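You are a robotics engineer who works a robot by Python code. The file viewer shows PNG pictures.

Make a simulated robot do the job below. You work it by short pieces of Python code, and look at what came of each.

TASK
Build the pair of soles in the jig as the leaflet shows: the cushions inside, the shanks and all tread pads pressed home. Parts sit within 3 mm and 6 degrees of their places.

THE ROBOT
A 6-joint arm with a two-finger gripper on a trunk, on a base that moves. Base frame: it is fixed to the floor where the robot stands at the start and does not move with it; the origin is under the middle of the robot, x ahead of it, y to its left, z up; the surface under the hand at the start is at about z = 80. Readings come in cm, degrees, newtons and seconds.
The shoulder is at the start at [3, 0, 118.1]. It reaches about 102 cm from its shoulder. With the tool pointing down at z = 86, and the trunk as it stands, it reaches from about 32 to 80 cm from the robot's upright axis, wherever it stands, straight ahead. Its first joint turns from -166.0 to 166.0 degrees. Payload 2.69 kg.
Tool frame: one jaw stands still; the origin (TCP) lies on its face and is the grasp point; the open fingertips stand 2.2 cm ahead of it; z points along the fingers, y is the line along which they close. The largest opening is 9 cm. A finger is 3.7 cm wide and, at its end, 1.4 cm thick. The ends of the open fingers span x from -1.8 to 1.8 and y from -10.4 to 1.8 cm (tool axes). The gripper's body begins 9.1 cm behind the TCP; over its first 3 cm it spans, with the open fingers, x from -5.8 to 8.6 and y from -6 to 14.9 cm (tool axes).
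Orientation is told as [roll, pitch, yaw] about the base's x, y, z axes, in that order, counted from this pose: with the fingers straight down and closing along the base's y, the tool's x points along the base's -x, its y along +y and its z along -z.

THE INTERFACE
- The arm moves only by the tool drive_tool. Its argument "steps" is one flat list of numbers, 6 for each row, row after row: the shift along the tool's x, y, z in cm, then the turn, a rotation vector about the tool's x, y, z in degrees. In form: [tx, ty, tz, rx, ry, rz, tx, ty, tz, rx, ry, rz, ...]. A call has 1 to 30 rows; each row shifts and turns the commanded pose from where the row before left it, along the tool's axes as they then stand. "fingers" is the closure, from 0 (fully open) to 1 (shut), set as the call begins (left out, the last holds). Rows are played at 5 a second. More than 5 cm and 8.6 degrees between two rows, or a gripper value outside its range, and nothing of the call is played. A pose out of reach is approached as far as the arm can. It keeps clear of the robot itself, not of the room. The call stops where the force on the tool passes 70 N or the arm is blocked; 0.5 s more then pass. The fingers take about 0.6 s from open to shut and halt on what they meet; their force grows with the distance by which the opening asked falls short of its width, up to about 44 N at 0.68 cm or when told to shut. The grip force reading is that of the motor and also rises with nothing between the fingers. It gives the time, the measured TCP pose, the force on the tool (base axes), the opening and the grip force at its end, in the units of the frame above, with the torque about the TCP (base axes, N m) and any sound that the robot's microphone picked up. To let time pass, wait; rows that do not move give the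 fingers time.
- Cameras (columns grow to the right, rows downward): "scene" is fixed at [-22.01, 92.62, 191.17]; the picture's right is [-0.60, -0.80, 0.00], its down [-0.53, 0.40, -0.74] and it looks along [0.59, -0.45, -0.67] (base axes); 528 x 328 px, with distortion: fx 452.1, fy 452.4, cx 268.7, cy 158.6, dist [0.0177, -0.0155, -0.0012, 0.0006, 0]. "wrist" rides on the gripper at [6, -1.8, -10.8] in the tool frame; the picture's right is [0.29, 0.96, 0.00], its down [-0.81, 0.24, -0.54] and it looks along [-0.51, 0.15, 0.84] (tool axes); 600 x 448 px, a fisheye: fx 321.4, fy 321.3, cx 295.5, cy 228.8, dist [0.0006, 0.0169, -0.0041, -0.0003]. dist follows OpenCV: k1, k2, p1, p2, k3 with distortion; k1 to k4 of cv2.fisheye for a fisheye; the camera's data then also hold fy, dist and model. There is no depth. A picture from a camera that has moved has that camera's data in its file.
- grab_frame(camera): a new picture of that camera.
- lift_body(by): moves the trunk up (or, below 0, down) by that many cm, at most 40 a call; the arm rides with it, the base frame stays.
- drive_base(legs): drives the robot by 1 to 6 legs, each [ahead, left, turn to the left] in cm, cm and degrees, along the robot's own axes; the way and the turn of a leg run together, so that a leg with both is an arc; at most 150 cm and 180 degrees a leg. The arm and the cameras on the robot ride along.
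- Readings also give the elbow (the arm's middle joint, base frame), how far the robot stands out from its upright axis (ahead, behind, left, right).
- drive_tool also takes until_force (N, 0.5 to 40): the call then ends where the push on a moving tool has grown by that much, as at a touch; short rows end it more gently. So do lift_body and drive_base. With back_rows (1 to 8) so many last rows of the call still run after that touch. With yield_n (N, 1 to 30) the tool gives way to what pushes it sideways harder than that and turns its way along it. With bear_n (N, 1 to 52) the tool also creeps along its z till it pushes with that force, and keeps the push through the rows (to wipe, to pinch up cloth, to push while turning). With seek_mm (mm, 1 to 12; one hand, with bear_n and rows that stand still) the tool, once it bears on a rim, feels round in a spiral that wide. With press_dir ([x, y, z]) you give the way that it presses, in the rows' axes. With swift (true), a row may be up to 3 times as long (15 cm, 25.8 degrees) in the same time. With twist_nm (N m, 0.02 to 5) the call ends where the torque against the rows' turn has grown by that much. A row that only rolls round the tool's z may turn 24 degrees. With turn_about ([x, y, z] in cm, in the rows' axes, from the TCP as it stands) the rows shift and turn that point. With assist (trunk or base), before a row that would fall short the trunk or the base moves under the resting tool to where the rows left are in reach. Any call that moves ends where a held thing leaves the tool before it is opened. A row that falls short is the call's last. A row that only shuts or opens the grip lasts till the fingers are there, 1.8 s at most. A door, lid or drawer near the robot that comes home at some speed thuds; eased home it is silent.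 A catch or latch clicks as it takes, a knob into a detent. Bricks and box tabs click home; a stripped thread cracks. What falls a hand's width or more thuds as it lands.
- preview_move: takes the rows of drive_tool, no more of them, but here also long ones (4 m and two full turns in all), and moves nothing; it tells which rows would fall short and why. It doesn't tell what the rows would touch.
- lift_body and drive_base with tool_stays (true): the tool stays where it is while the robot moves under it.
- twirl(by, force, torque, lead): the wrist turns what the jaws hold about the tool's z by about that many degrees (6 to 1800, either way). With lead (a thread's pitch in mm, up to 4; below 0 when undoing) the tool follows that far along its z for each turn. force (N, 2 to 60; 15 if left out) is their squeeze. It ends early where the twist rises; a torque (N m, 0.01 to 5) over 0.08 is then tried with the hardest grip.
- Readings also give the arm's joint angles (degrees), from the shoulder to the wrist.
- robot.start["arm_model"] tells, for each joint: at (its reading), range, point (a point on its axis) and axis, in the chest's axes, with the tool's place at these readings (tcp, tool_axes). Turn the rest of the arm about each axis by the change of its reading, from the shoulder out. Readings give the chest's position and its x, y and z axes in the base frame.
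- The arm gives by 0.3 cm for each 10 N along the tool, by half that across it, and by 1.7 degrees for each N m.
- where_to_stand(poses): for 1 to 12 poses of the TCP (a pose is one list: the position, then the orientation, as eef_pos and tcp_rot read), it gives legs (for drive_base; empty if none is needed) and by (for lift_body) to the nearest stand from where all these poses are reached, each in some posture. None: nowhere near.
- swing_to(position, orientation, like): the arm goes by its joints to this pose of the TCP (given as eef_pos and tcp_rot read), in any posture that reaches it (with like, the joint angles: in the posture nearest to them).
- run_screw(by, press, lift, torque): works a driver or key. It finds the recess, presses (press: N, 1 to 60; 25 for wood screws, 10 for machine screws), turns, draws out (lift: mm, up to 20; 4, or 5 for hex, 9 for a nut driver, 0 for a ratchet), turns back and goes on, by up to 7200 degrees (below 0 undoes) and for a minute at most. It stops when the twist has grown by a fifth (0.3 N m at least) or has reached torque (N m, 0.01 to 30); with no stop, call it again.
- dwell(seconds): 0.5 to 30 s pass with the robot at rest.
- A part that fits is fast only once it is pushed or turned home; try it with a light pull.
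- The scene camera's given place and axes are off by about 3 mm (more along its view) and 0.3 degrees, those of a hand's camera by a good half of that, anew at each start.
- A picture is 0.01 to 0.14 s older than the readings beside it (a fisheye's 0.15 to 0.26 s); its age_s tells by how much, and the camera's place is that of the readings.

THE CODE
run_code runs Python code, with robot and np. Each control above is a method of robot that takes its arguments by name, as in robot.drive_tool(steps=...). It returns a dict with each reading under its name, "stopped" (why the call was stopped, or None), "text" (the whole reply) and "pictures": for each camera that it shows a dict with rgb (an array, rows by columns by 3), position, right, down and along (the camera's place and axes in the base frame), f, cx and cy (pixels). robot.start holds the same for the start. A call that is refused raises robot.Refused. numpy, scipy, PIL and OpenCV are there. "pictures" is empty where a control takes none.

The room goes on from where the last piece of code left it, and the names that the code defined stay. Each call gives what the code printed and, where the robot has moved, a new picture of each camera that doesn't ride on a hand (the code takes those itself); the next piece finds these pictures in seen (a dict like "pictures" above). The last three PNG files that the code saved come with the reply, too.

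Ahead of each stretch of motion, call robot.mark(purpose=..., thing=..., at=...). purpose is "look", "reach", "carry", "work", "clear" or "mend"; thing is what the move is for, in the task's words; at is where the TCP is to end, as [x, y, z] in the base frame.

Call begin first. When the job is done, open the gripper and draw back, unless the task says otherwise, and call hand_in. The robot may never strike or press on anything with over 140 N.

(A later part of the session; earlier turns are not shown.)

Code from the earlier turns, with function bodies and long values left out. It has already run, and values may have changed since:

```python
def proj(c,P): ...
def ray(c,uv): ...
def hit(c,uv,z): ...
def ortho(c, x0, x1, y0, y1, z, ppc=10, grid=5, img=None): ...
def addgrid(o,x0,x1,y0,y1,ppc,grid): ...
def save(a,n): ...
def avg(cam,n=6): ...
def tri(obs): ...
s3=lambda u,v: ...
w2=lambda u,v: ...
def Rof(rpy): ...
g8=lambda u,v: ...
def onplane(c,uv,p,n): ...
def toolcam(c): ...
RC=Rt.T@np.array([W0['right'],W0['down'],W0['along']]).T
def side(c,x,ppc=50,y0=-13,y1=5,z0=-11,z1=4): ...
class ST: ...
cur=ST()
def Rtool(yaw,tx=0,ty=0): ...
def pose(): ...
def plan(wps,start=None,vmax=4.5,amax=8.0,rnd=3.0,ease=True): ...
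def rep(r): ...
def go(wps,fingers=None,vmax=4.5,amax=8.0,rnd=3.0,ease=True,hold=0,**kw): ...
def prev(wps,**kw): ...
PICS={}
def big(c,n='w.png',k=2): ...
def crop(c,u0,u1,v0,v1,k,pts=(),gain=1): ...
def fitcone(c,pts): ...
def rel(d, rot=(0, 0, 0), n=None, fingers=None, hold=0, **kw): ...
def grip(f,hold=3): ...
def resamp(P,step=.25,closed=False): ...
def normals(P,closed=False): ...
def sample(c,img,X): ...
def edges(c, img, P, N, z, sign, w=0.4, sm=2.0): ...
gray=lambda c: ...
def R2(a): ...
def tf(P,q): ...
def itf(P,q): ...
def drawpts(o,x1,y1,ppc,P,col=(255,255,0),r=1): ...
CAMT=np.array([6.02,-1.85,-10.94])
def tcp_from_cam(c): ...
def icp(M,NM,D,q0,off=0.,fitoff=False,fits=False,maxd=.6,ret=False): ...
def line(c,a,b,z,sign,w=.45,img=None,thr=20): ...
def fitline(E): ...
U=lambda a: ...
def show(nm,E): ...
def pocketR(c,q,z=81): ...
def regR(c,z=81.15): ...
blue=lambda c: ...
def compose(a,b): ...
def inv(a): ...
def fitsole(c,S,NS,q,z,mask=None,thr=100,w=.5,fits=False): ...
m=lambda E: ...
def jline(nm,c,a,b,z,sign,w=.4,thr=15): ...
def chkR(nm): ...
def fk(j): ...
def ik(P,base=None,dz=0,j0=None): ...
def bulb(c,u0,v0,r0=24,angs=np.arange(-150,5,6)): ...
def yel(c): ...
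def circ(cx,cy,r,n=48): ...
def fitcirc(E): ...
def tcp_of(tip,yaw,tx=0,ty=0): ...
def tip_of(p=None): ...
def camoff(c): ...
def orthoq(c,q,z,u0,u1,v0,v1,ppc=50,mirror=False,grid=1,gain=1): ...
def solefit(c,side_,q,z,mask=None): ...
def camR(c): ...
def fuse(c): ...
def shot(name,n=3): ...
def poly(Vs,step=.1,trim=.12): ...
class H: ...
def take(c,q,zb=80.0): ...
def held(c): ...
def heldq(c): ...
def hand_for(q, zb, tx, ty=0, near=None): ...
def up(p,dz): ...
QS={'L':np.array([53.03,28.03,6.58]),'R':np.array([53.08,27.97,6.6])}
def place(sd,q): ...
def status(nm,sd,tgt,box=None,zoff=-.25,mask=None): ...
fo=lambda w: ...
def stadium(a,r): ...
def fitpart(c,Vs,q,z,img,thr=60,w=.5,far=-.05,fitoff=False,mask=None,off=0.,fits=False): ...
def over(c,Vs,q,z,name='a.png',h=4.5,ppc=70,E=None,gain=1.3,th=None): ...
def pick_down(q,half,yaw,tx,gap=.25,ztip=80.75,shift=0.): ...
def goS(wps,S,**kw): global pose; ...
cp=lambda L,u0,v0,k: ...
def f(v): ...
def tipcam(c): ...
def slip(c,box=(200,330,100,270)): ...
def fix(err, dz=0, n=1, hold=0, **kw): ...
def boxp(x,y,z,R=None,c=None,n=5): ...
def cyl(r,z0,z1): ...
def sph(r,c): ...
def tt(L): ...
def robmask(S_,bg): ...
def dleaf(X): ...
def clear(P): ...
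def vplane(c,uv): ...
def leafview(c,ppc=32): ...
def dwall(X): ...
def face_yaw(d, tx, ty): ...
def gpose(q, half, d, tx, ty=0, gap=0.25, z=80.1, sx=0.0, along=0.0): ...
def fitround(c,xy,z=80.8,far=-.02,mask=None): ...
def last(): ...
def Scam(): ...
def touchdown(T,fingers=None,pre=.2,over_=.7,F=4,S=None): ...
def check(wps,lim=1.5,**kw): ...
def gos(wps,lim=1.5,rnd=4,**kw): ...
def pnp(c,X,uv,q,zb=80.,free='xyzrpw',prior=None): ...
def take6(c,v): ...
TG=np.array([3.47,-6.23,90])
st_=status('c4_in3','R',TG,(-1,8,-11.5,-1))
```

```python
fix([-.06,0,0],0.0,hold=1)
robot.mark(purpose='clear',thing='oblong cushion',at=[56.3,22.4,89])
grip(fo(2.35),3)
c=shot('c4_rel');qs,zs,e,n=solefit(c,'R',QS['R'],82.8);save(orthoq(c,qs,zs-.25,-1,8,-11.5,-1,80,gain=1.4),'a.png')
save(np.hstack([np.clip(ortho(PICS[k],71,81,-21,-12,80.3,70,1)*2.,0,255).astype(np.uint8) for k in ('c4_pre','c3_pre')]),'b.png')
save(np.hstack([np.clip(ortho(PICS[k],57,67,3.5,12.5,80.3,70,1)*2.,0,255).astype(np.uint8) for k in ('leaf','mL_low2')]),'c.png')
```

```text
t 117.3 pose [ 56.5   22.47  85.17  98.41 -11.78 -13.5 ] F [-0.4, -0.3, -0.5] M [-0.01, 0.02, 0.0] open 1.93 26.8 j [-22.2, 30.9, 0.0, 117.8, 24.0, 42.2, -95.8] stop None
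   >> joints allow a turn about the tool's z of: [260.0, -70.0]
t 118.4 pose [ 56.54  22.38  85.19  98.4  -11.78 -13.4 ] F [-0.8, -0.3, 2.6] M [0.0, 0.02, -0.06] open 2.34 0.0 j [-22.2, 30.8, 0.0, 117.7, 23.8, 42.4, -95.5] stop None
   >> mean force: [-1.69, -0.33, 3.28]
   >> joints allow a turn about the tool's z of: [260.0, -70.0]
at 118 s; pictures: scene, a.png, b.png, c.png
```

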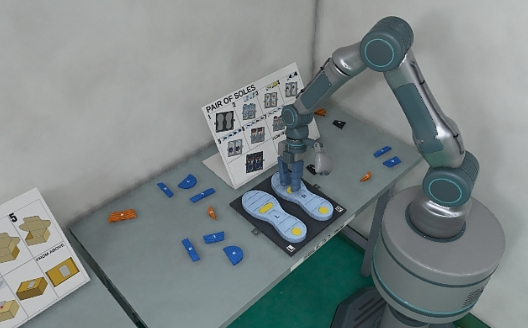

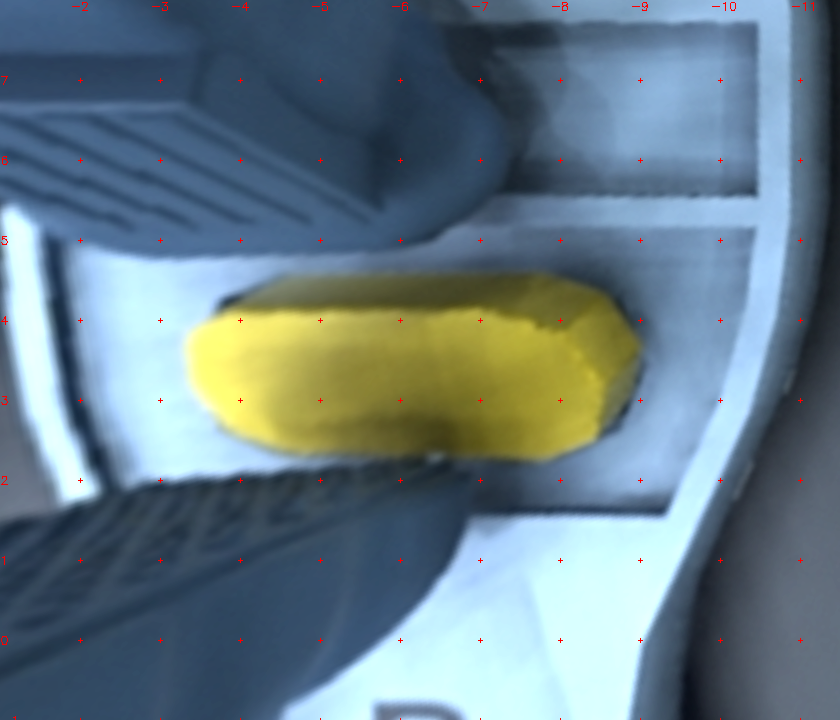

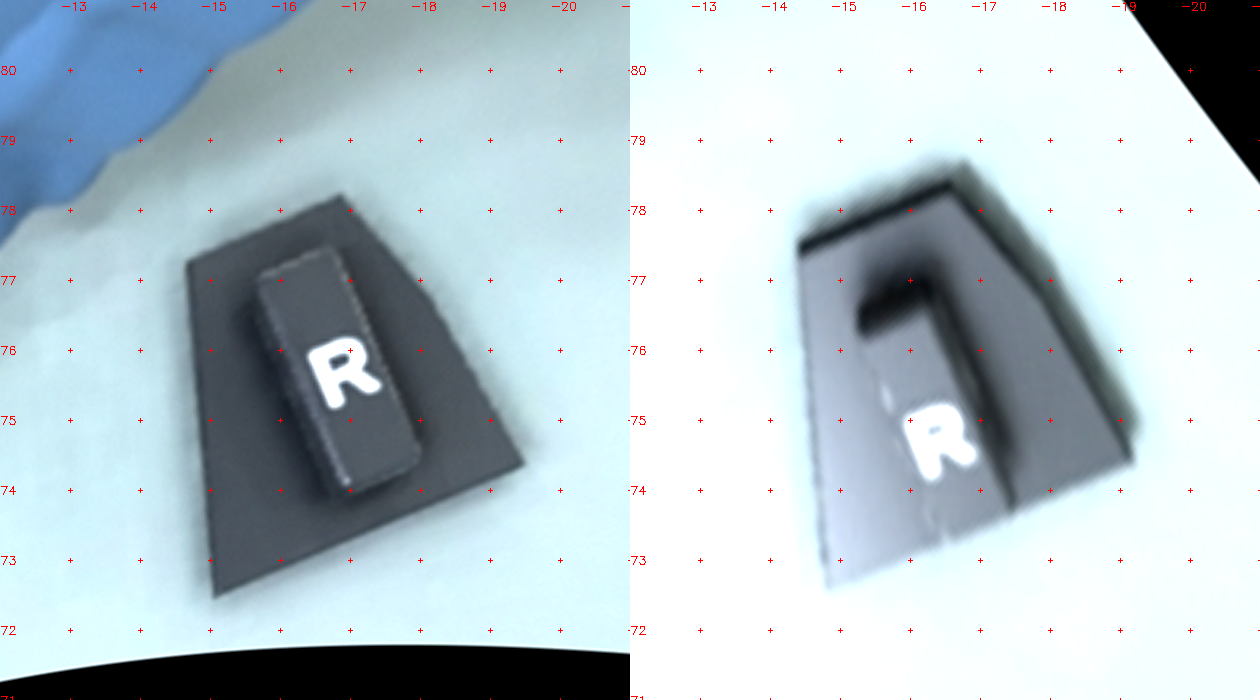

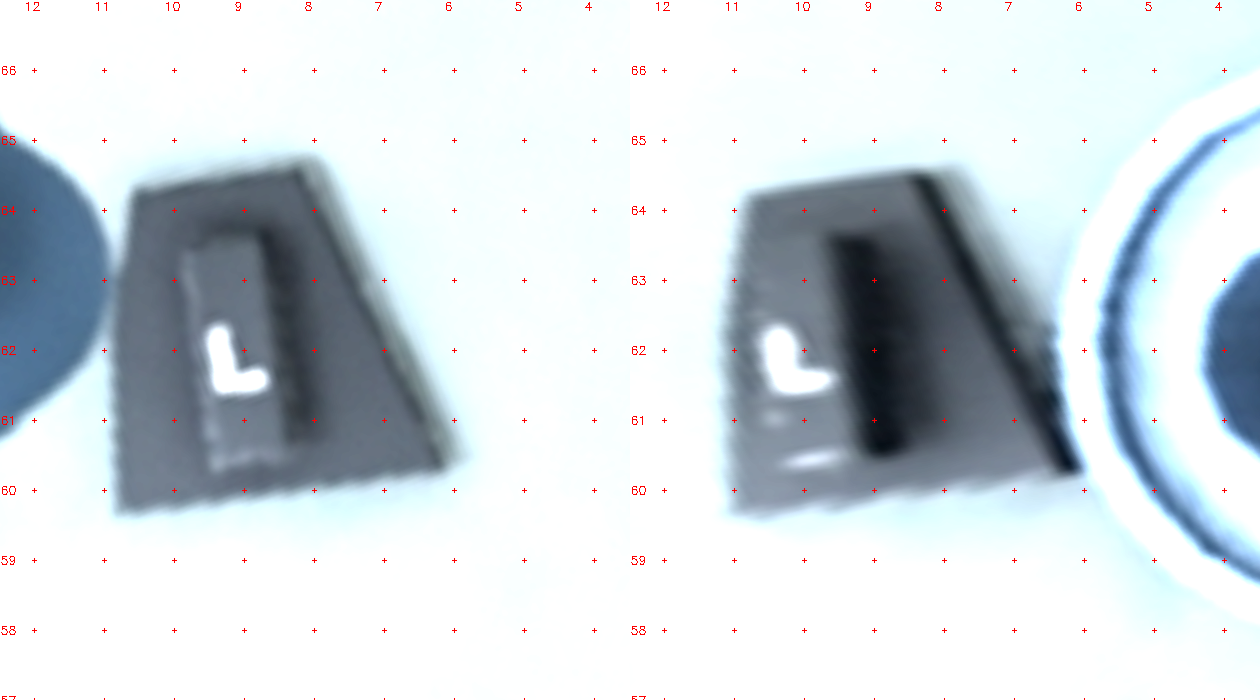

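```python
def capz(o):
    y=o+1.24;return np.array([0,-y,-8.7+np.sqrt(9.36**2-(y-4.6)**2)])
def toolpt(c,P): 
    Rt=camR(c)@RC.T;return c['position']+Rt@(np.array(P,float)-CAMT)
c=last();cw=toolpt(c,capz(2.34)+[1.2,0,0]);print(itf([cw[:2]],qs),cw[2]-zs,itf([toolpt(c,[1.5,0,2.2])[:2]],qs),toolpt(c,[1.5,0,2.2])[2]-zs)
duv=np.array([4.0,-6.3])-itf([cw[:2]],qs)[0];d=R2(6.6)@duv;print(duv)
robot.mark(purpose='mend',thing='oblong cushion',at=[float(pose()[0]+d[0]),float(pose()[1]+d[1]),85.2])
p=pose();r=go([up(p,1.0),up(p,1.0)+[d[0],d[1],0,0,0,0]],vmax=1.2,rnd=.5)
r=rel([0,0,-1.4],n=6,until_force=8,hold=2)
c=shot('c4_push');qs,zs,e,n=solefit(c,'R',QS['R'],82.8);save(orthoq(c,qs,zs-.25,-1,8,-11.5,-1,80,gain=1.4),'a.png');print(toolpt(c,capz(2.34)+[1.2,0,0])[2]-zs)
```

```text
[[ 6.1577077 -6.825507 ]] 0.7913811320714643 [[ 2.32490552 -6.92590255]] -0.07724828836676068
[-2.1577077  0.525507 ]
t 119.6 pose [ 54.2   22.78  86.18  98.4  -11.68 -13.5 ] F [-0.7, 0.0, 0.7] M [-0.01, -0.01, 0.02] open 2.34 0.2 j [-23.7, 27.9, 0.0, 121.1, 24.6, 41.4, -94.9] stop None
   >> joints allow a turn about the tool's z of: [260.0, -70.0]
t 121.3 pose [ 54.17  22.78  85.52  98.49 -11.58 -13.49] F [0.5, -0.2, 2.2] M [-0.02, -0.06, 0.0] open 2.34 0.0 j [-23.6, 28.6, 0.0, 121.2, 25.0, 40.6, -95.5] stop stopped in row 6: the force on the tool changed by as much as was asked; the commanded pose now lies on the row's line, as far along as the tool got
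   >> joints allow a turn about the tool's z of: [260.0, -70.0]
   >> stopped in row 6: the force on the tool changed by as much as was asked; the commanded pose now lies on the row's line, as far along as the tool got
1.127052984927218
at 121 s; pictures: scene, a.png
```

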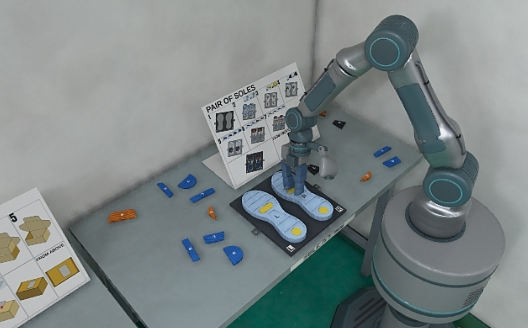

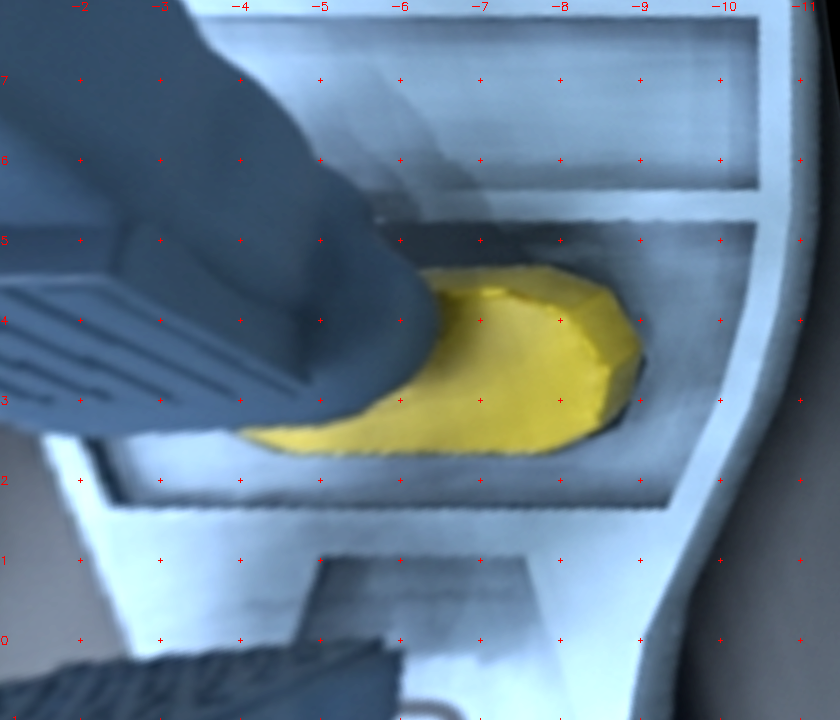

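```python
d=R2(6.6)@[-.25,0]
r=rel([d[0],d[1],-.8],n=4,hold=2)
c=shot('c4_push2');qs,zs,e,n=solefit(c,'R',QS['R'],82.8);save(orthoq(c,qs,zs-.25,-1,8,-11.5,-1,80,gain=1.4),'a.png');print(toolpt(c,capz(2.34)+[1.2,0,0])[2]-zs)
```

```text
t 122.8 pose [ 54.15  22.79  84.88  98.52 -11.2  -13.29] F [3.7, 0.1, 5.0] M [-0.02, -0.14, 0.04] open 2.36 0.8 j [-23.8, 29.1, 0.0, 121.9, 25.5, 39.2, -96.1] stop None
   >> mean force: [2.91, 0.16, 8.3]
   >> joints allow a turn about the tool's z of: [270.0, -70.0]
0.5339376893182646
at 123 s; pictures: scene, a.png
```

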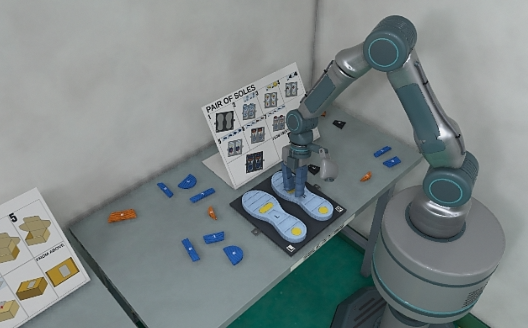

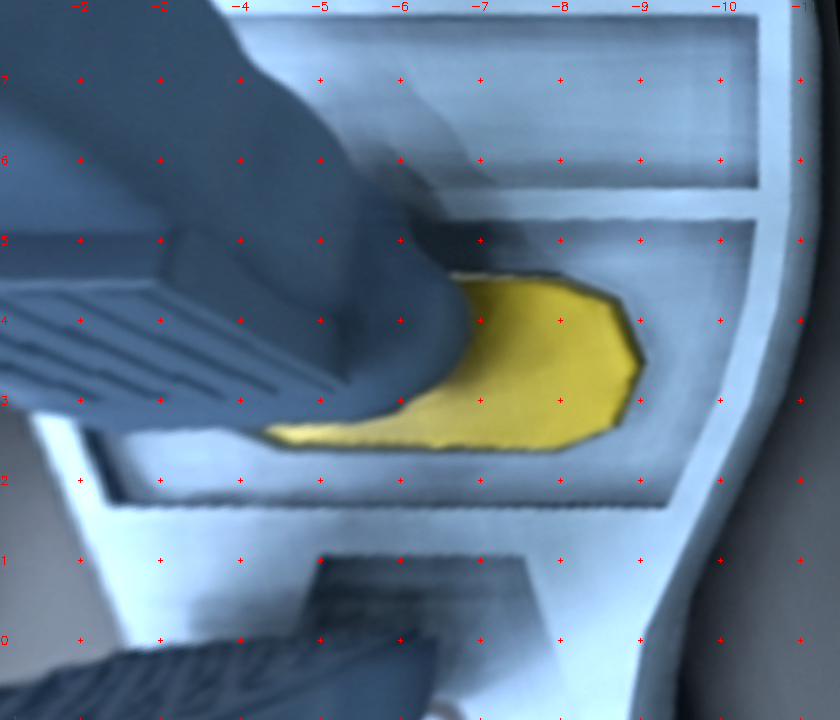

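```python
SHK=np.array([(-3.58,3.68),(1.08,5.21),(1.08,7.63),(-.9,8.2),(-3.58,8.52)])
def centred(Vs,cen): return np.array(Vs)-np.array(cen[:2])
TGT={'shank':np.array([-1.25,6.4,0])};MOD={'shank':centred(SHK,TGT['shank'])}
mir=lambda V,sd: V if sd=='L' else V*[1,-1]
c=PICS['c4_pre'];x,e,n,E=fitpart(c,mir(MOD['shank'],'R'),[75.6,-16.8,23],80.28,-gray(c),far=-1,fitoff=True);print(x,e,n);qSR=x[:3]
o1=orthoq(c,qSR,80.28,-3,3,-3,3.5,100,True,gain=2.2);o2=orthoq(c,qSR,81.05,-3,3,-3,3.5,100,True,gain=2.2)
drawpts(o1,3,3.5,100,resamp(MOD['shank'],.1,True),(255,0,0));save(np.hstack([o1,o2]),'a.png')
c=PICS['leaf'];x,e,n,E=fitpart(c,MOD['shank'],[62.1,8.9,8],80.28,-gray(c),far=-1);print(x,e,n);qSL=x[:3]
T=gpose(qSL,1.6,qSL[2]+90,-8,0,z=84)
robot.mark(purpose='reach',thing='left shank',at=[float(a) for a in up(T,-3.7)[:3]])
r=gos([up(pose(),3.5),up(T,2),T],fingers=fo(3.45),hold=2)
c=shot('sL_pre');x,e,n,E=fitpart(c,MOD['shank'],qSL,80.28,-gray(c),far=-1,fitoff=True);print(x,e,n);qSL=x[:3]
save(np.hstack([orthoq(c,qSL,z,-3,3,-3,3.5,100,gain=2.2) for z in (80.28,81.05)]),'b.png');save(orthoq(c,QS['R'],82.55,-13,13,-12,12,35),'c.png')
```

```text
[ 75.665 -16.657  23.078   0.008   1.   ] 0.018 201
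[62.202  9.066  7.885  0.     1.   ] 0.025 184
rows 6 leaf 7.5 mov wall 28.4 motor ikerr 0 jmin [-23.7  25.3 118.2   0.9  39.3 -96.1] jmax [-11.6  29.6 121.4  25.4  44.  -87.1]
t 124.8 pose [60.35  8.75 86.11 97.94 -8.5  -0.6 ] F [0.8, -0.6, -0.1] M [0.02, 0.03, 0.02] open 3.43 0.0 j [-11.4, 28.1, 0.0, 118.8, 1.4, 41.5, -87.7] stop None
   >> mean force: [0.15, -0.26, -0.14]
   >> joints allow a turn about the tool's z of: [260.0, -80.0]
[62.212  9.058  8.235  0.003  1.   ] 0.013 174
at 125 s; pictures: scene, a.png, b.png, c.png
```

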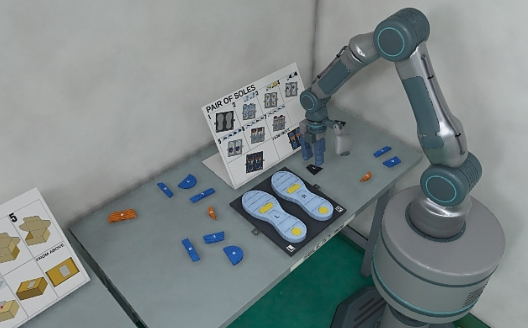

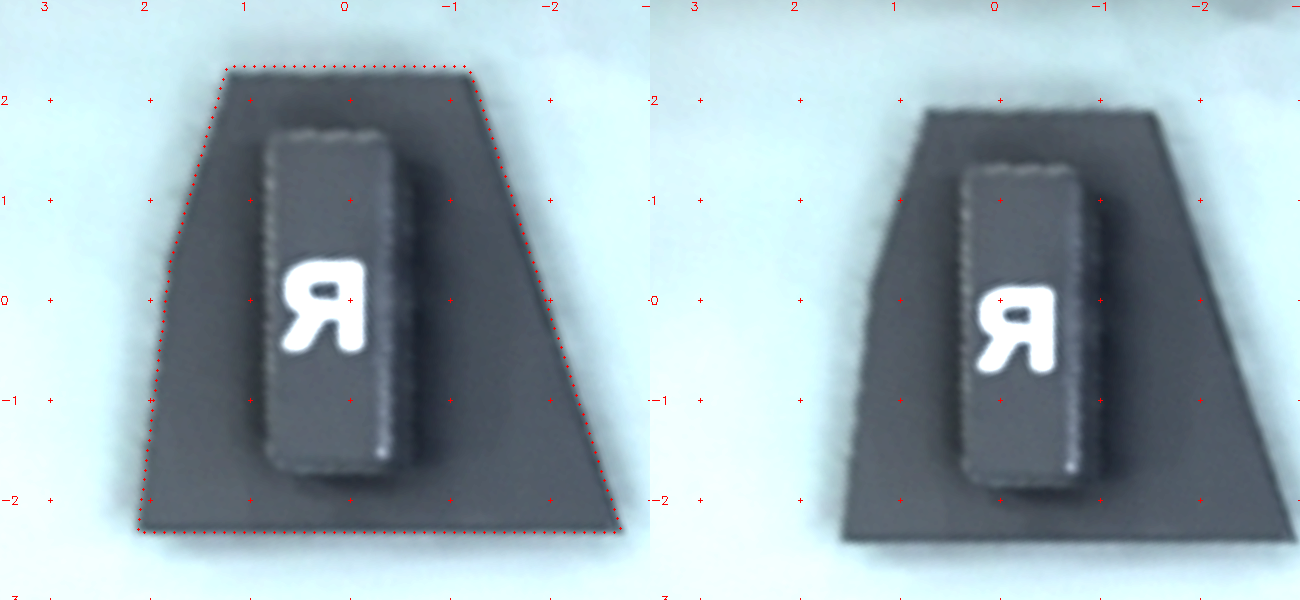

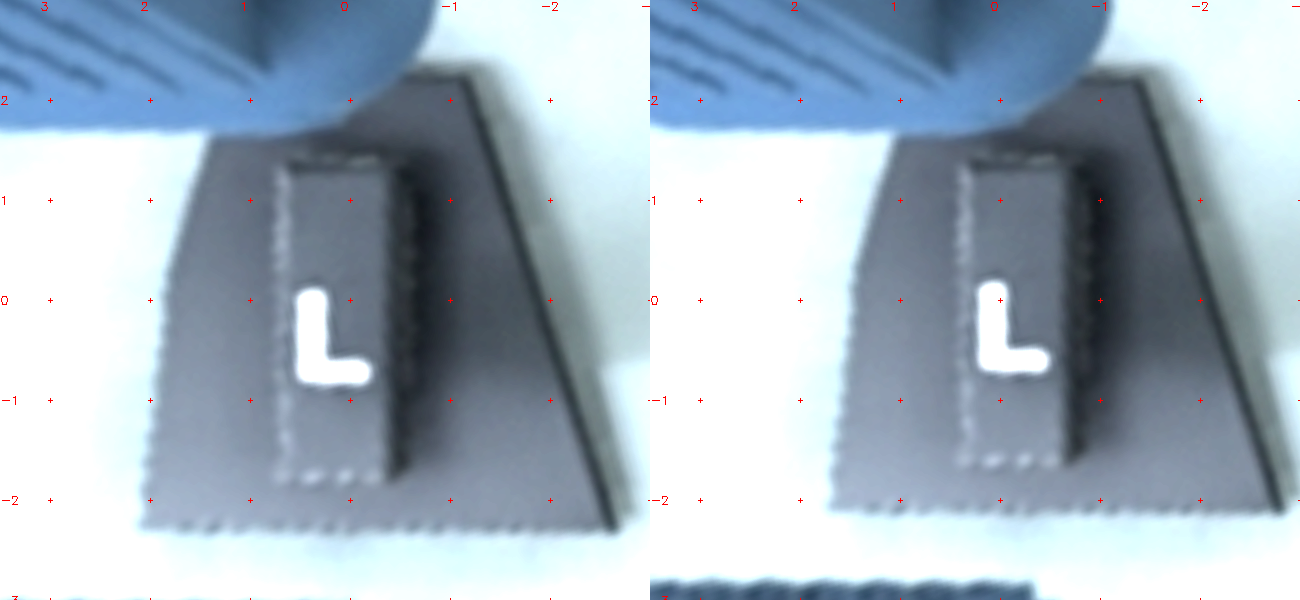

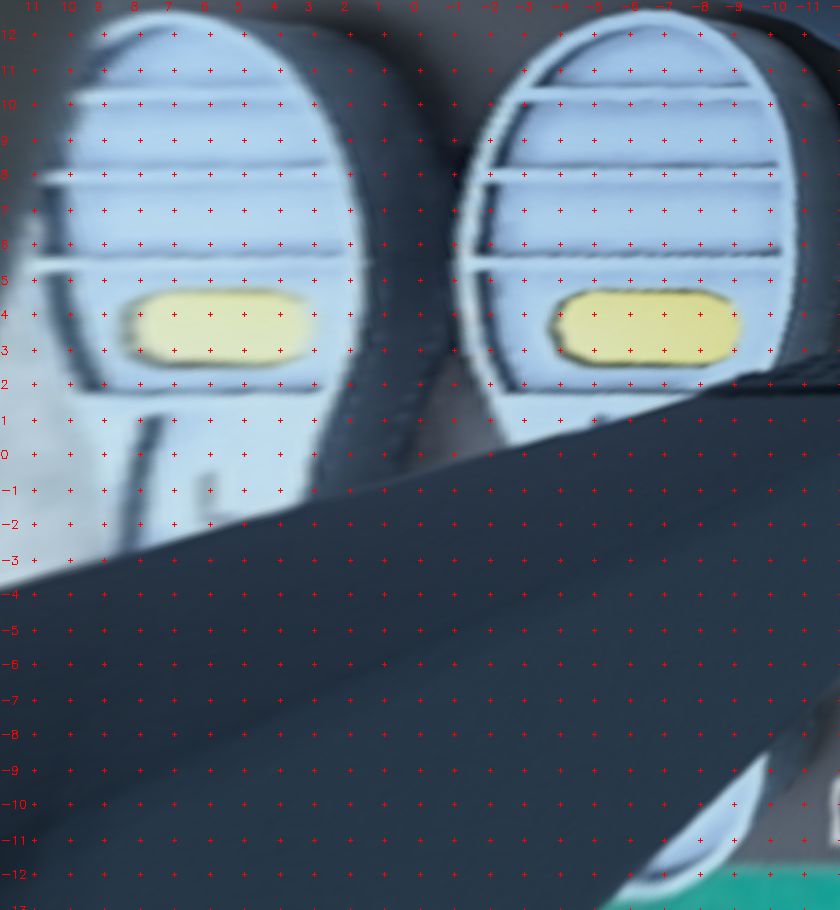

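```python
SHK=np.array([(-3.57,3.68),(1.05,5.2),(1.05,7.63),(-.9,8.21),(-3.57,8.52)]);MOD['shank']=centred(SHK,TGT['shank'])
qf=compose(qSL,[-.15,-.15,0])
T=gpose(qf,1.575,qSL[2]+90,-8,0,z=80.28,gap=.24)
r=touchdown(T)
if abs(pose()[2]-T[2])<.4: grip(fo(2.55),4)
c=shot('sL_grip');save(crop(c,130,380,90,300,4,gain=2),'a.png')
x,e,n,E=fitpart(c,MOD['shank'],compose(qSL,[-.12,0,0]),80.28,-gray(c),far=-1,thr=25,w=.3,mask=lambda E:np.abs(itf(E,qSL)[:,0]+.25)<1.4);print(x,e,n);over(c,MOD['shank'],x[:3],80.28,'b.png',E=E,gain=2.2,h=3.5,ppc=100)
```

```text
t 127.5 pose [60.37  8.55 82.57 97.89 -7.8   0.2 ] F [0.0, -1.6, 5.9] M [0.0, -0.18, -0.06] open 3.37 0.1 j [-11.7, 31.9, 0.0, 119.7, 0.3, 36.0, -86.5] stop None
   >> joints allow a turn about the tool's z of: [260.0, -80.0]
   >> a touch in row 7; it went on from row 8
z over plan -0.02
t 128.7 pose [60.44  8.6  82.85 97.89 -7.    0.2 ] F [0.4, -0.7, 11.0] M [0.09, -0.39, -0.03] open 2.45 2.6 j [-11.7, 31.4, 0.0, 120.1, 0.2, 35.3, -86.4] stop None
   >> mean force: [0.04, -0.24, 9.6]
   >> joints allow a turn about the tool's z of: [260.0, -80.0]
[63.251  9.206  6.156  0.     1.   ] 0.021 56
at 129 s; pictures: scene, a.png, b.png
```

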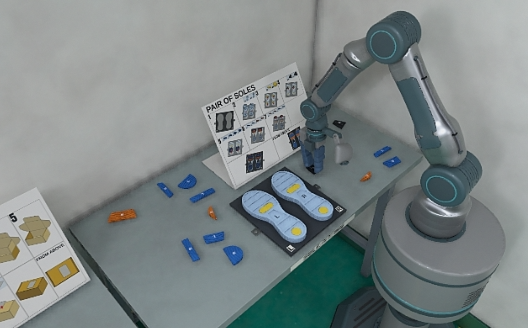

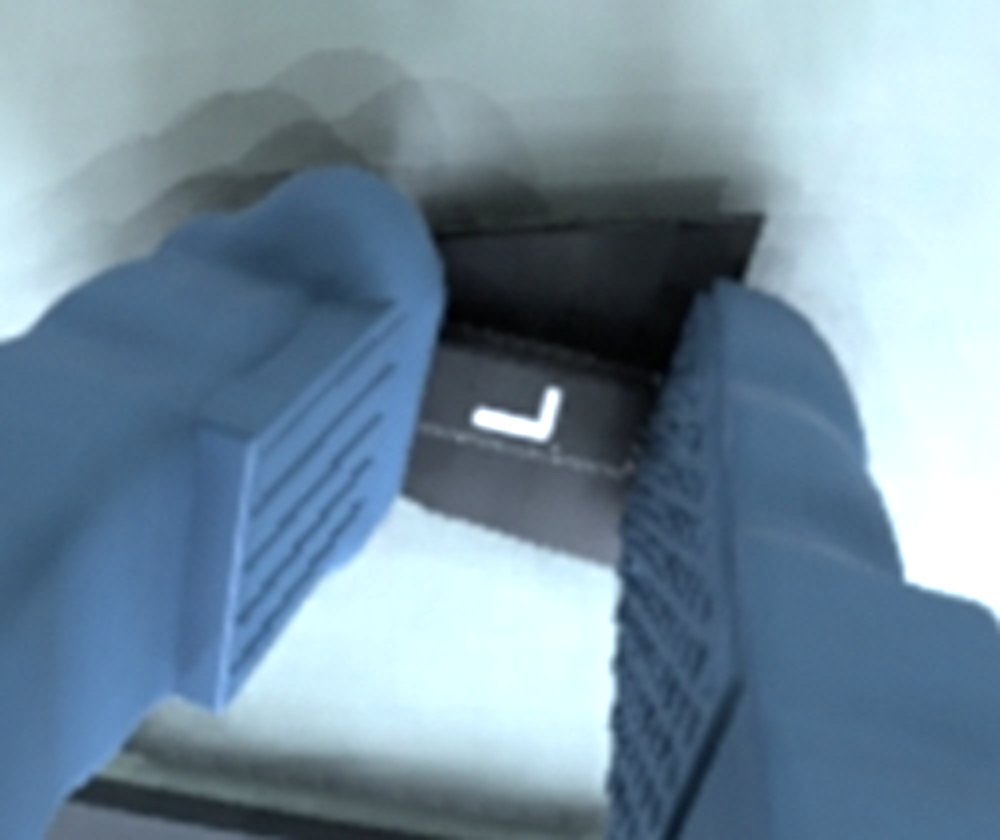

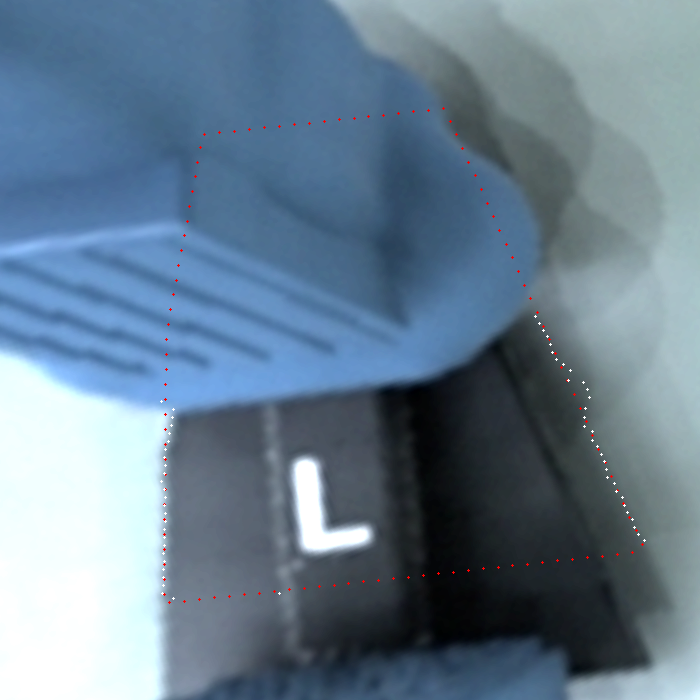

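```python
robot.mark(purpose='mend',thing='left shank',at=[59.4,8.5,82.3])
T=gpose(qSL,2.32,qSL[2]+90,-3.5,0,z=81.6,gap=.3,along=-.15)
r=go([up(pose(),.6),T],fingers=fo(4.05),hold=2,vmax=1.2,rnd=.5)
c=shot('sL_pre2');x,e,n,E=fitpart(c,MOD['shank'],qSL,80.28,-gray(c),far=-1,thr=40);print(x,e,n);qSL=x[:3];over(c,MOD['shank'],x[:3],80.28,'b.png',E=E,gain=2.2,h=3.5,ppc=100)
```

```text
t 129.8 pose [59.56  8.64 83.46 98.3  -4.7   0.  ] F [-0.5, 0.1, 0.4] M [0.03, 0.04, -0.02] open 4.04 0.1 j [-11.9, 28.9, 0.0, 123.4, 0.3, 32.1, -86.7] stop None
   >> mean force: [0.18, 0.1, 0.32]
   >> joints allow a turn about the tool's z of: [260.0, -80.0]
[61.642  8.538  3.339  0.     1.   ] 0.042 74
at 130 s; pictures: scene, b.png
```

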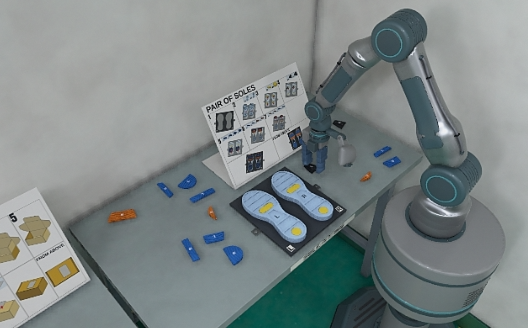

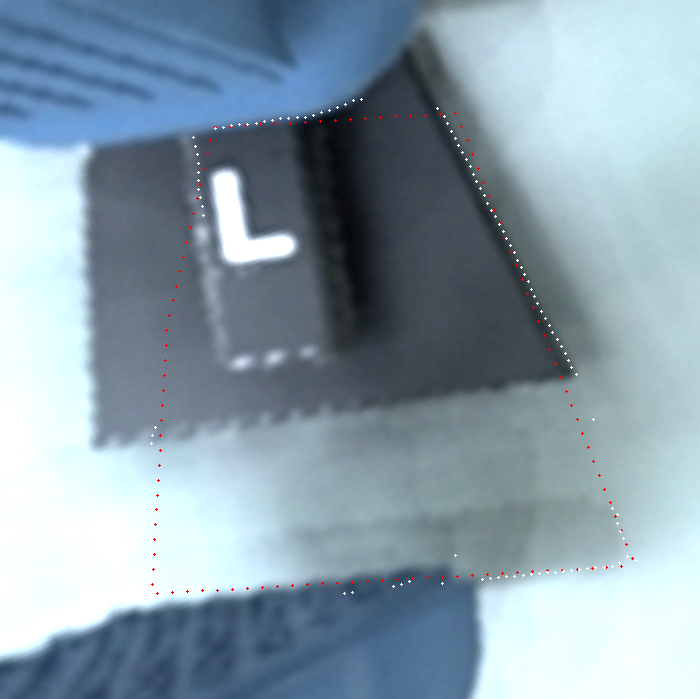

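```python
def init2(Vm,Pw):
    Vm=np.array(Vm,float);Pw=np.array(Pw,float);a=Vm-Vm.mean(0);b=Pw-Pw.mean(0)
    th=np.degrees(np.arctan2((a[:,0]*b[:,1]-a[:,1]*b[:,0]).sum(),(a*b).sum()));return np.r_[Pw.mean(0)-R2(th)@Vm.mean(0),th]
M=MOD['shank'];q=init2([M[0],M[4]],[(61.4,6.28),(60.68,11.1)])
x,e,n,E=fitpart(c,M,q,80.28,-gray(c),far=-1,thr=40,w=.25,mask=lambda E:itf(E,q)[:,0]<.4);print(x,e,n);qSL=x[:3]
T=gpose(qSL,2.32,qSL[2]+90,-3.5,0,z=80.0,gap=.25,along=-.15)
S=Scam();r=goS([up(T,1.5)],S,vmax=1.2)
r=touchdown(T,S=up(T,1.5))
c=shot('sL_low');save(crop(c,130,380,90,300,4,gain=2),'a.png')
```

```text
[63.252  9.335  8.739  0.     1.   ] 0.021 120
t 130.9 pose [60.75  8.71 83.85 98.79 -3.4   0.2 ] F [0.2, 0.2, 1.1] M [0.03, 0.02, -0.01] open 4.04 0.1 j [-11.9, 29.0, 0.0, 122.1, 0.0, 32.1, -87.0] stop None
   >> joints allow a turn about the tool's z of: [260.0, -80.0]
t 133.3 pose [60.93  8.71 82.23 98.9  -2.9   0.1 ] F [1.2, 0.7, 4.0] M [0.04, -0.18, 0.05] open 4.08 1.2 j [-11.8, 31.0, 0.0, 122.3, 0.0, 29.6, -87.2] stop None
   >> joints allow a turn about the tool's z of: [260.0, -80.0]
   >> a touch in row 5; it went on from row 6
z over plan -0.1
at 133 s; pictures: scene, a.png
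```

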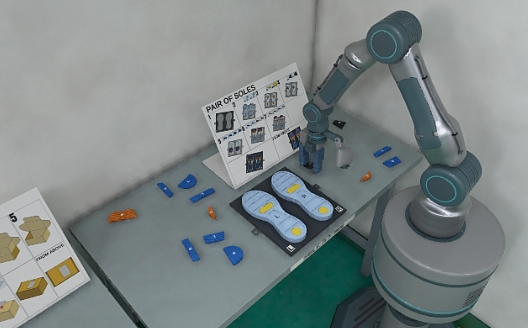

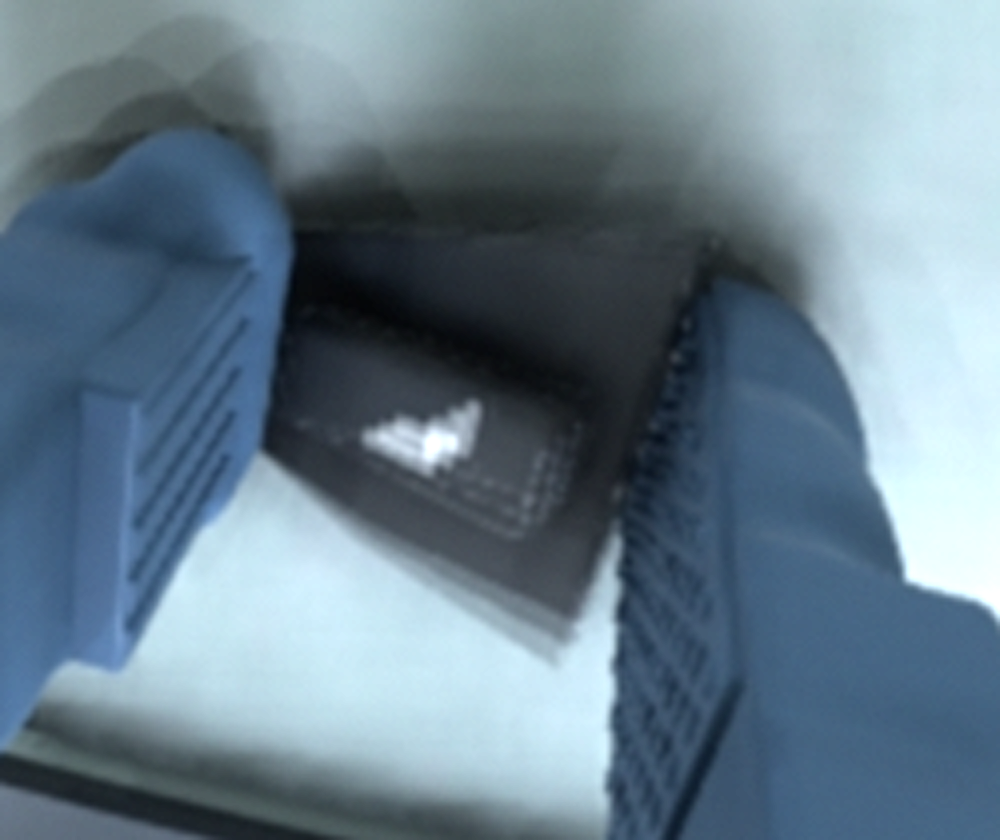

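```python
r=robot.dwell(seconds=.5);cur.r=r;rep(r)
c=shot('sL_low2');save(crop(c,130,380,90,300,4,gain=2.5),'a.png');save(side(c,0,ppc=70,y0=-8,y1=3,z0=-4,z1=4),'b.png')
S5=avg('scene',8);u,v=proj(S5,[62,9,81]).astype(int);save(crop(S5,u-25,u+25,v-30,v+15,18,gain=1.6),'c.png')
```

```text
t 134.0 pose [60.92  8.71 82.23 98.89 -2.9   0.2 ] F [1.1, 1.2, 3.8] M [0.07, -0.2, 0.01] open 4.08 0.5 j [-11.8, 31.0, 0.0, 122.3, 0.0, 29.6, -87.1] stop None
   >> mean force: [1.01, 0.93, 3.77]
at 134 s; pictures: scene, a.png, b.png, c.png
```

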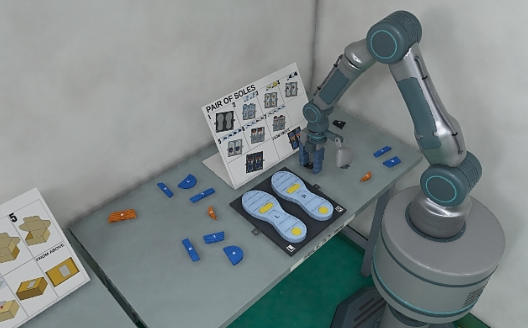

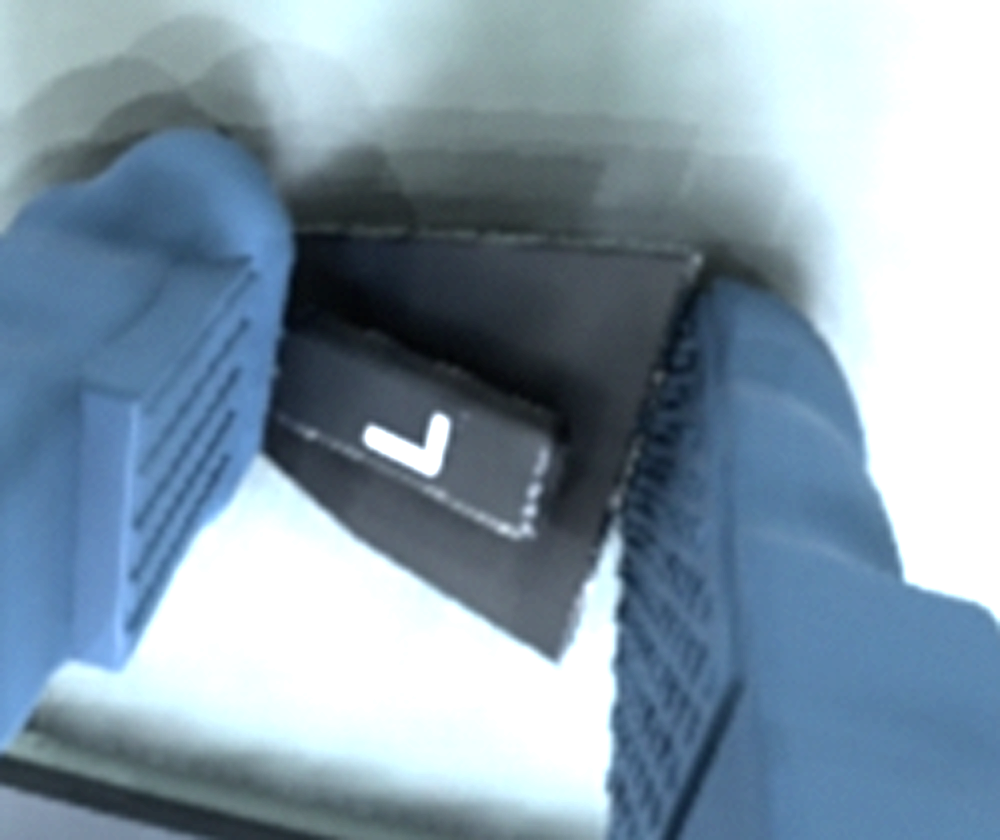

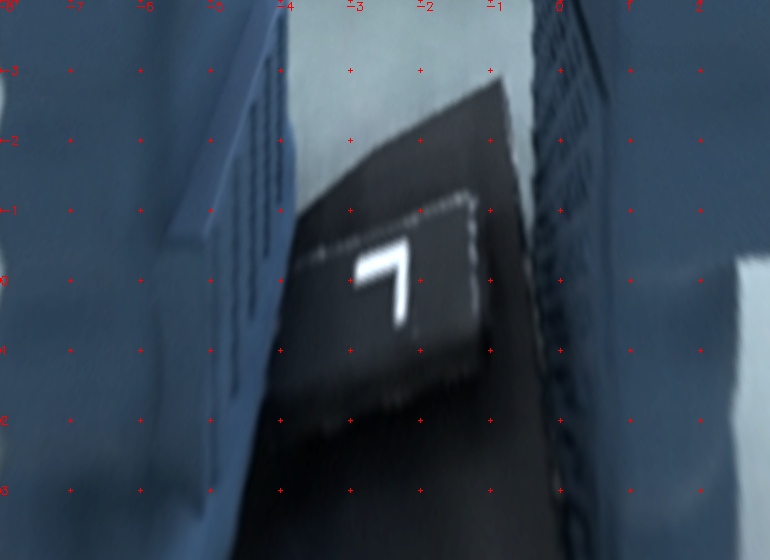

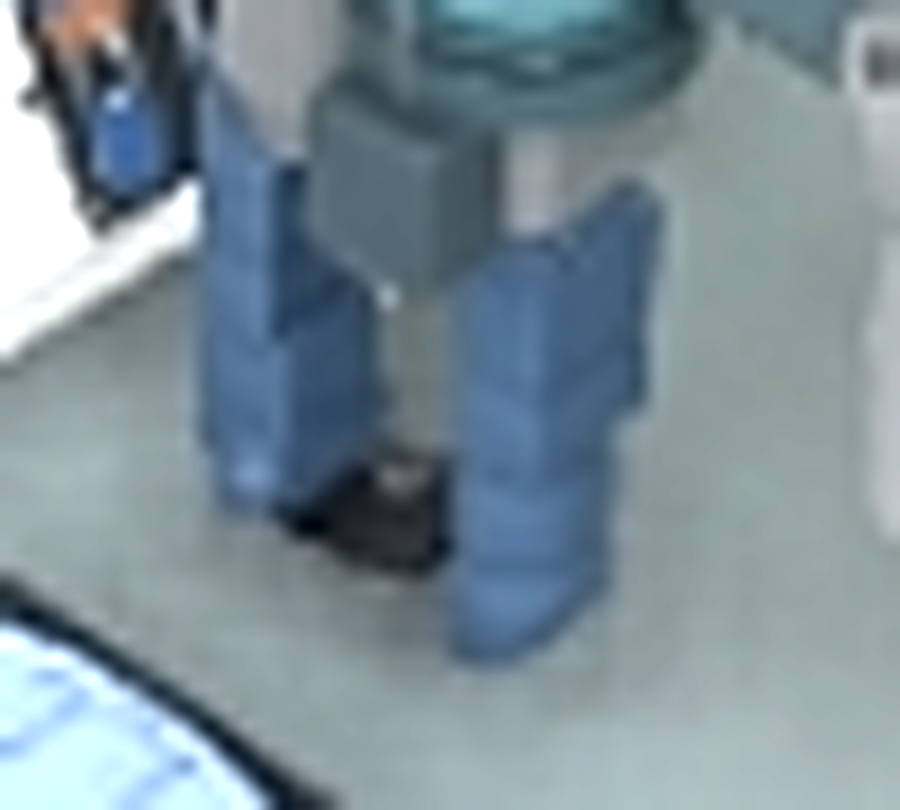

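```python
r=rel([0,0,.15],rot=(1.3,0,0),n=1,hold=3)
c=shot('sL_low3');save(crop(c,130,380,90,300,4,gain=2.5),'a.png');print(tipcam(c),toolpt(c,capz(4.08))[2]-.98)
```

```text
t 134.9 pose [60.92  8.78 82.38 98.9  -1.9   0.  ] F [-0.2, -0.2, 0.3] M [-0.02, -0.03, 0.0] open 4.04 0.1 j [-11.8, 30.5, 0.0, 123.2, 0.1, 28.1, -87.2] stop None
   >> mean force: [-0.49, -0.45, 0.94]
   >> joints allow a turn about the tool's z of: [260.0, -80.0]
[60.92886079  8.81402217 80.00508588] 80.41850833437903
at 135 s; pictures: scene, a.png
```

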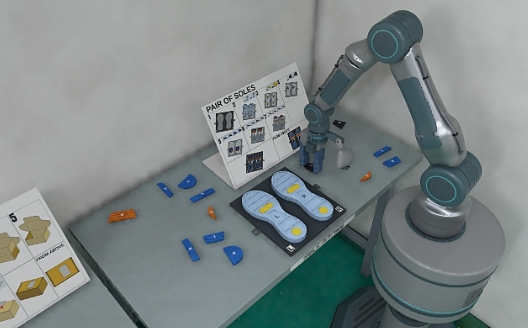

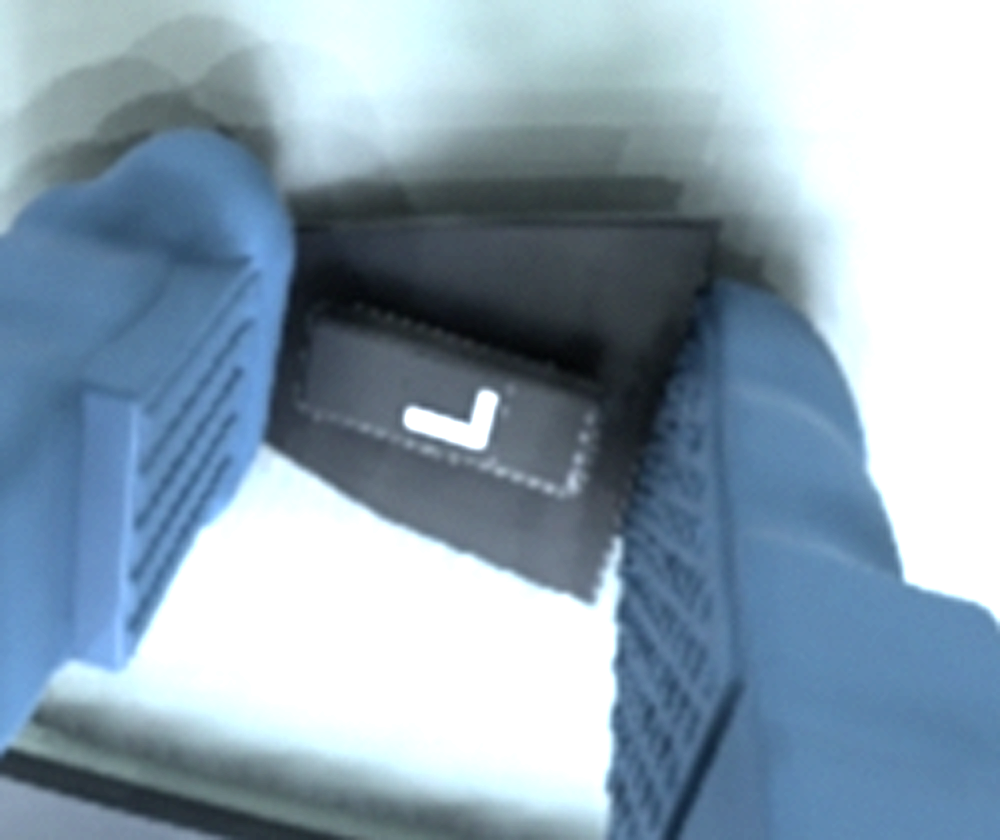

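```python
r=rel([0,0,-.05],rot=(-.4,0,0),n=1,hold=3,fingers=fo(3.2))
c=shot('sL_grip');save(crop(c,130,380,90,300,4,gain=2.5),'a.png');print(tipcam(c))
```

```text
t 137.2 pose [61.01  8.82 82.66 98.7  -0.9   0.1 ] F [0.1, -0.7, 3.5] M [0.0, -0.07, -0.04] open 3.17 0.0 j [-11.9, 29.7, 0.0, 123.7, -0.2, 27.5, -86.8] stop stopped in row 4: the held thing left the tool; the commanded pose is now the measured one
   >> mean force: [-0.1, -0.37, 14.02]
   >> joints allow a turn about the tool's z of: [260.0, -80.0]
   >> stopped in row 4: the held thing left the tool; the commanded pose is now the measured one
[61.05829253  8.79511832 80.45555766]
at 137 s; pictures: scene, a.png
```

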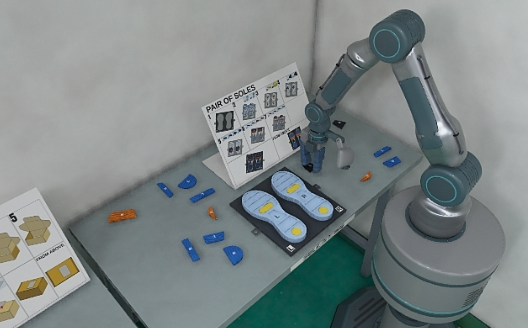

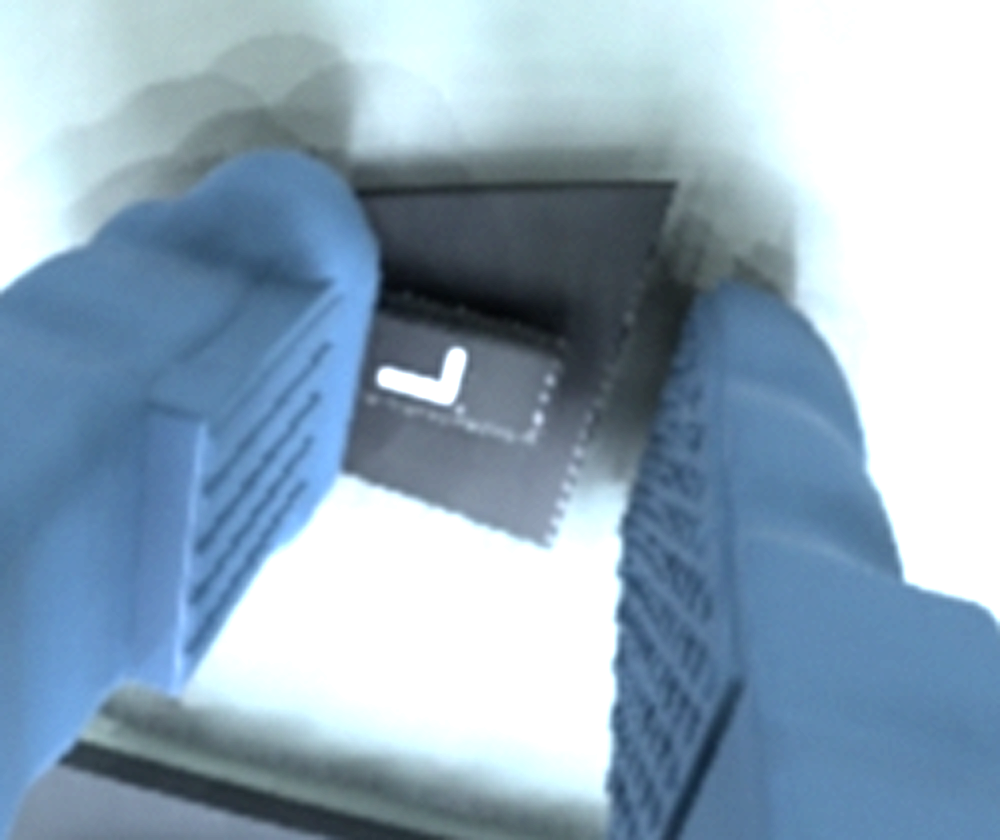

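```python
robot.mark(purpose='mend',thing='left shank',at=[61.4,8.9,82.3])
r=rel([0,0,.6],n=1,hold=1)
r=rel([.2,0,0],rot=(-3,0,0),n=1,fingers=fo(3.9),hold=3)
c=shot('sL_pre3');q=compose(qSL,[.55,0,0])
x,e,n,E=fitpart(c,M,q,80.28,-gray(c),far=-1,thr=40,w=.4,mask=lambda E:itf(E,q)[:,0]<.4);print(x,e,n);qSL=x[:3];print(itf([tipcam(c)[:2]],qSL),tipcam(c)[2])
save(np.hstack([orthoq(c,qSL,z,-3,3,-3,3.5,100,gain=2.2) for z in (80.28,80.9)]),'b.png');print(itf([c['position'][:2]],qSL),c['position'][2])
```

```text
t 137.9 pose [61.02  8.8  82.68 98.8  -1.2   0.1 ] F [-0.3, 0.4, 1.2] M [0.01, -0.03, 0.02] open 3.17 0.0 j [-11.8, 29.7, 0.0, 123.6, -0.2, 27.6, -86.8] stop stopped in row 1: the held thing left the tool; the commanded pose is now the measured one
   >> joints allow a turn about the tool's z of: [260.0, -80.0]
   >> stopped in row 1: the held thing left the tool; the commanded pose is now the measured one
t 138.8 pose [61.2   8.9  82.96 98.8  -3.7   0.1 ] F [-0.3, -0.8, 4.3] M [0.05, -0.22, 0.0] open 3.81 0.0 j [-11.8, 30.6, 0.0, 121.2, 0.1, 31.7, -87.2] stop None
   >> mean force: [-1.43, 0.01, 4.96]
   >> joints allow a turn about the tool's z of: [260.0, -80.0]
[64.738  9.557  7.789  0.     1.   ] 0.021 94
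[[-3.62540623 -0.23324276]] 80.67061202415924
[[-0.8460794  -6.17093937]] 93.68394510639169
at 139 s; pictures: scene, b.png
```

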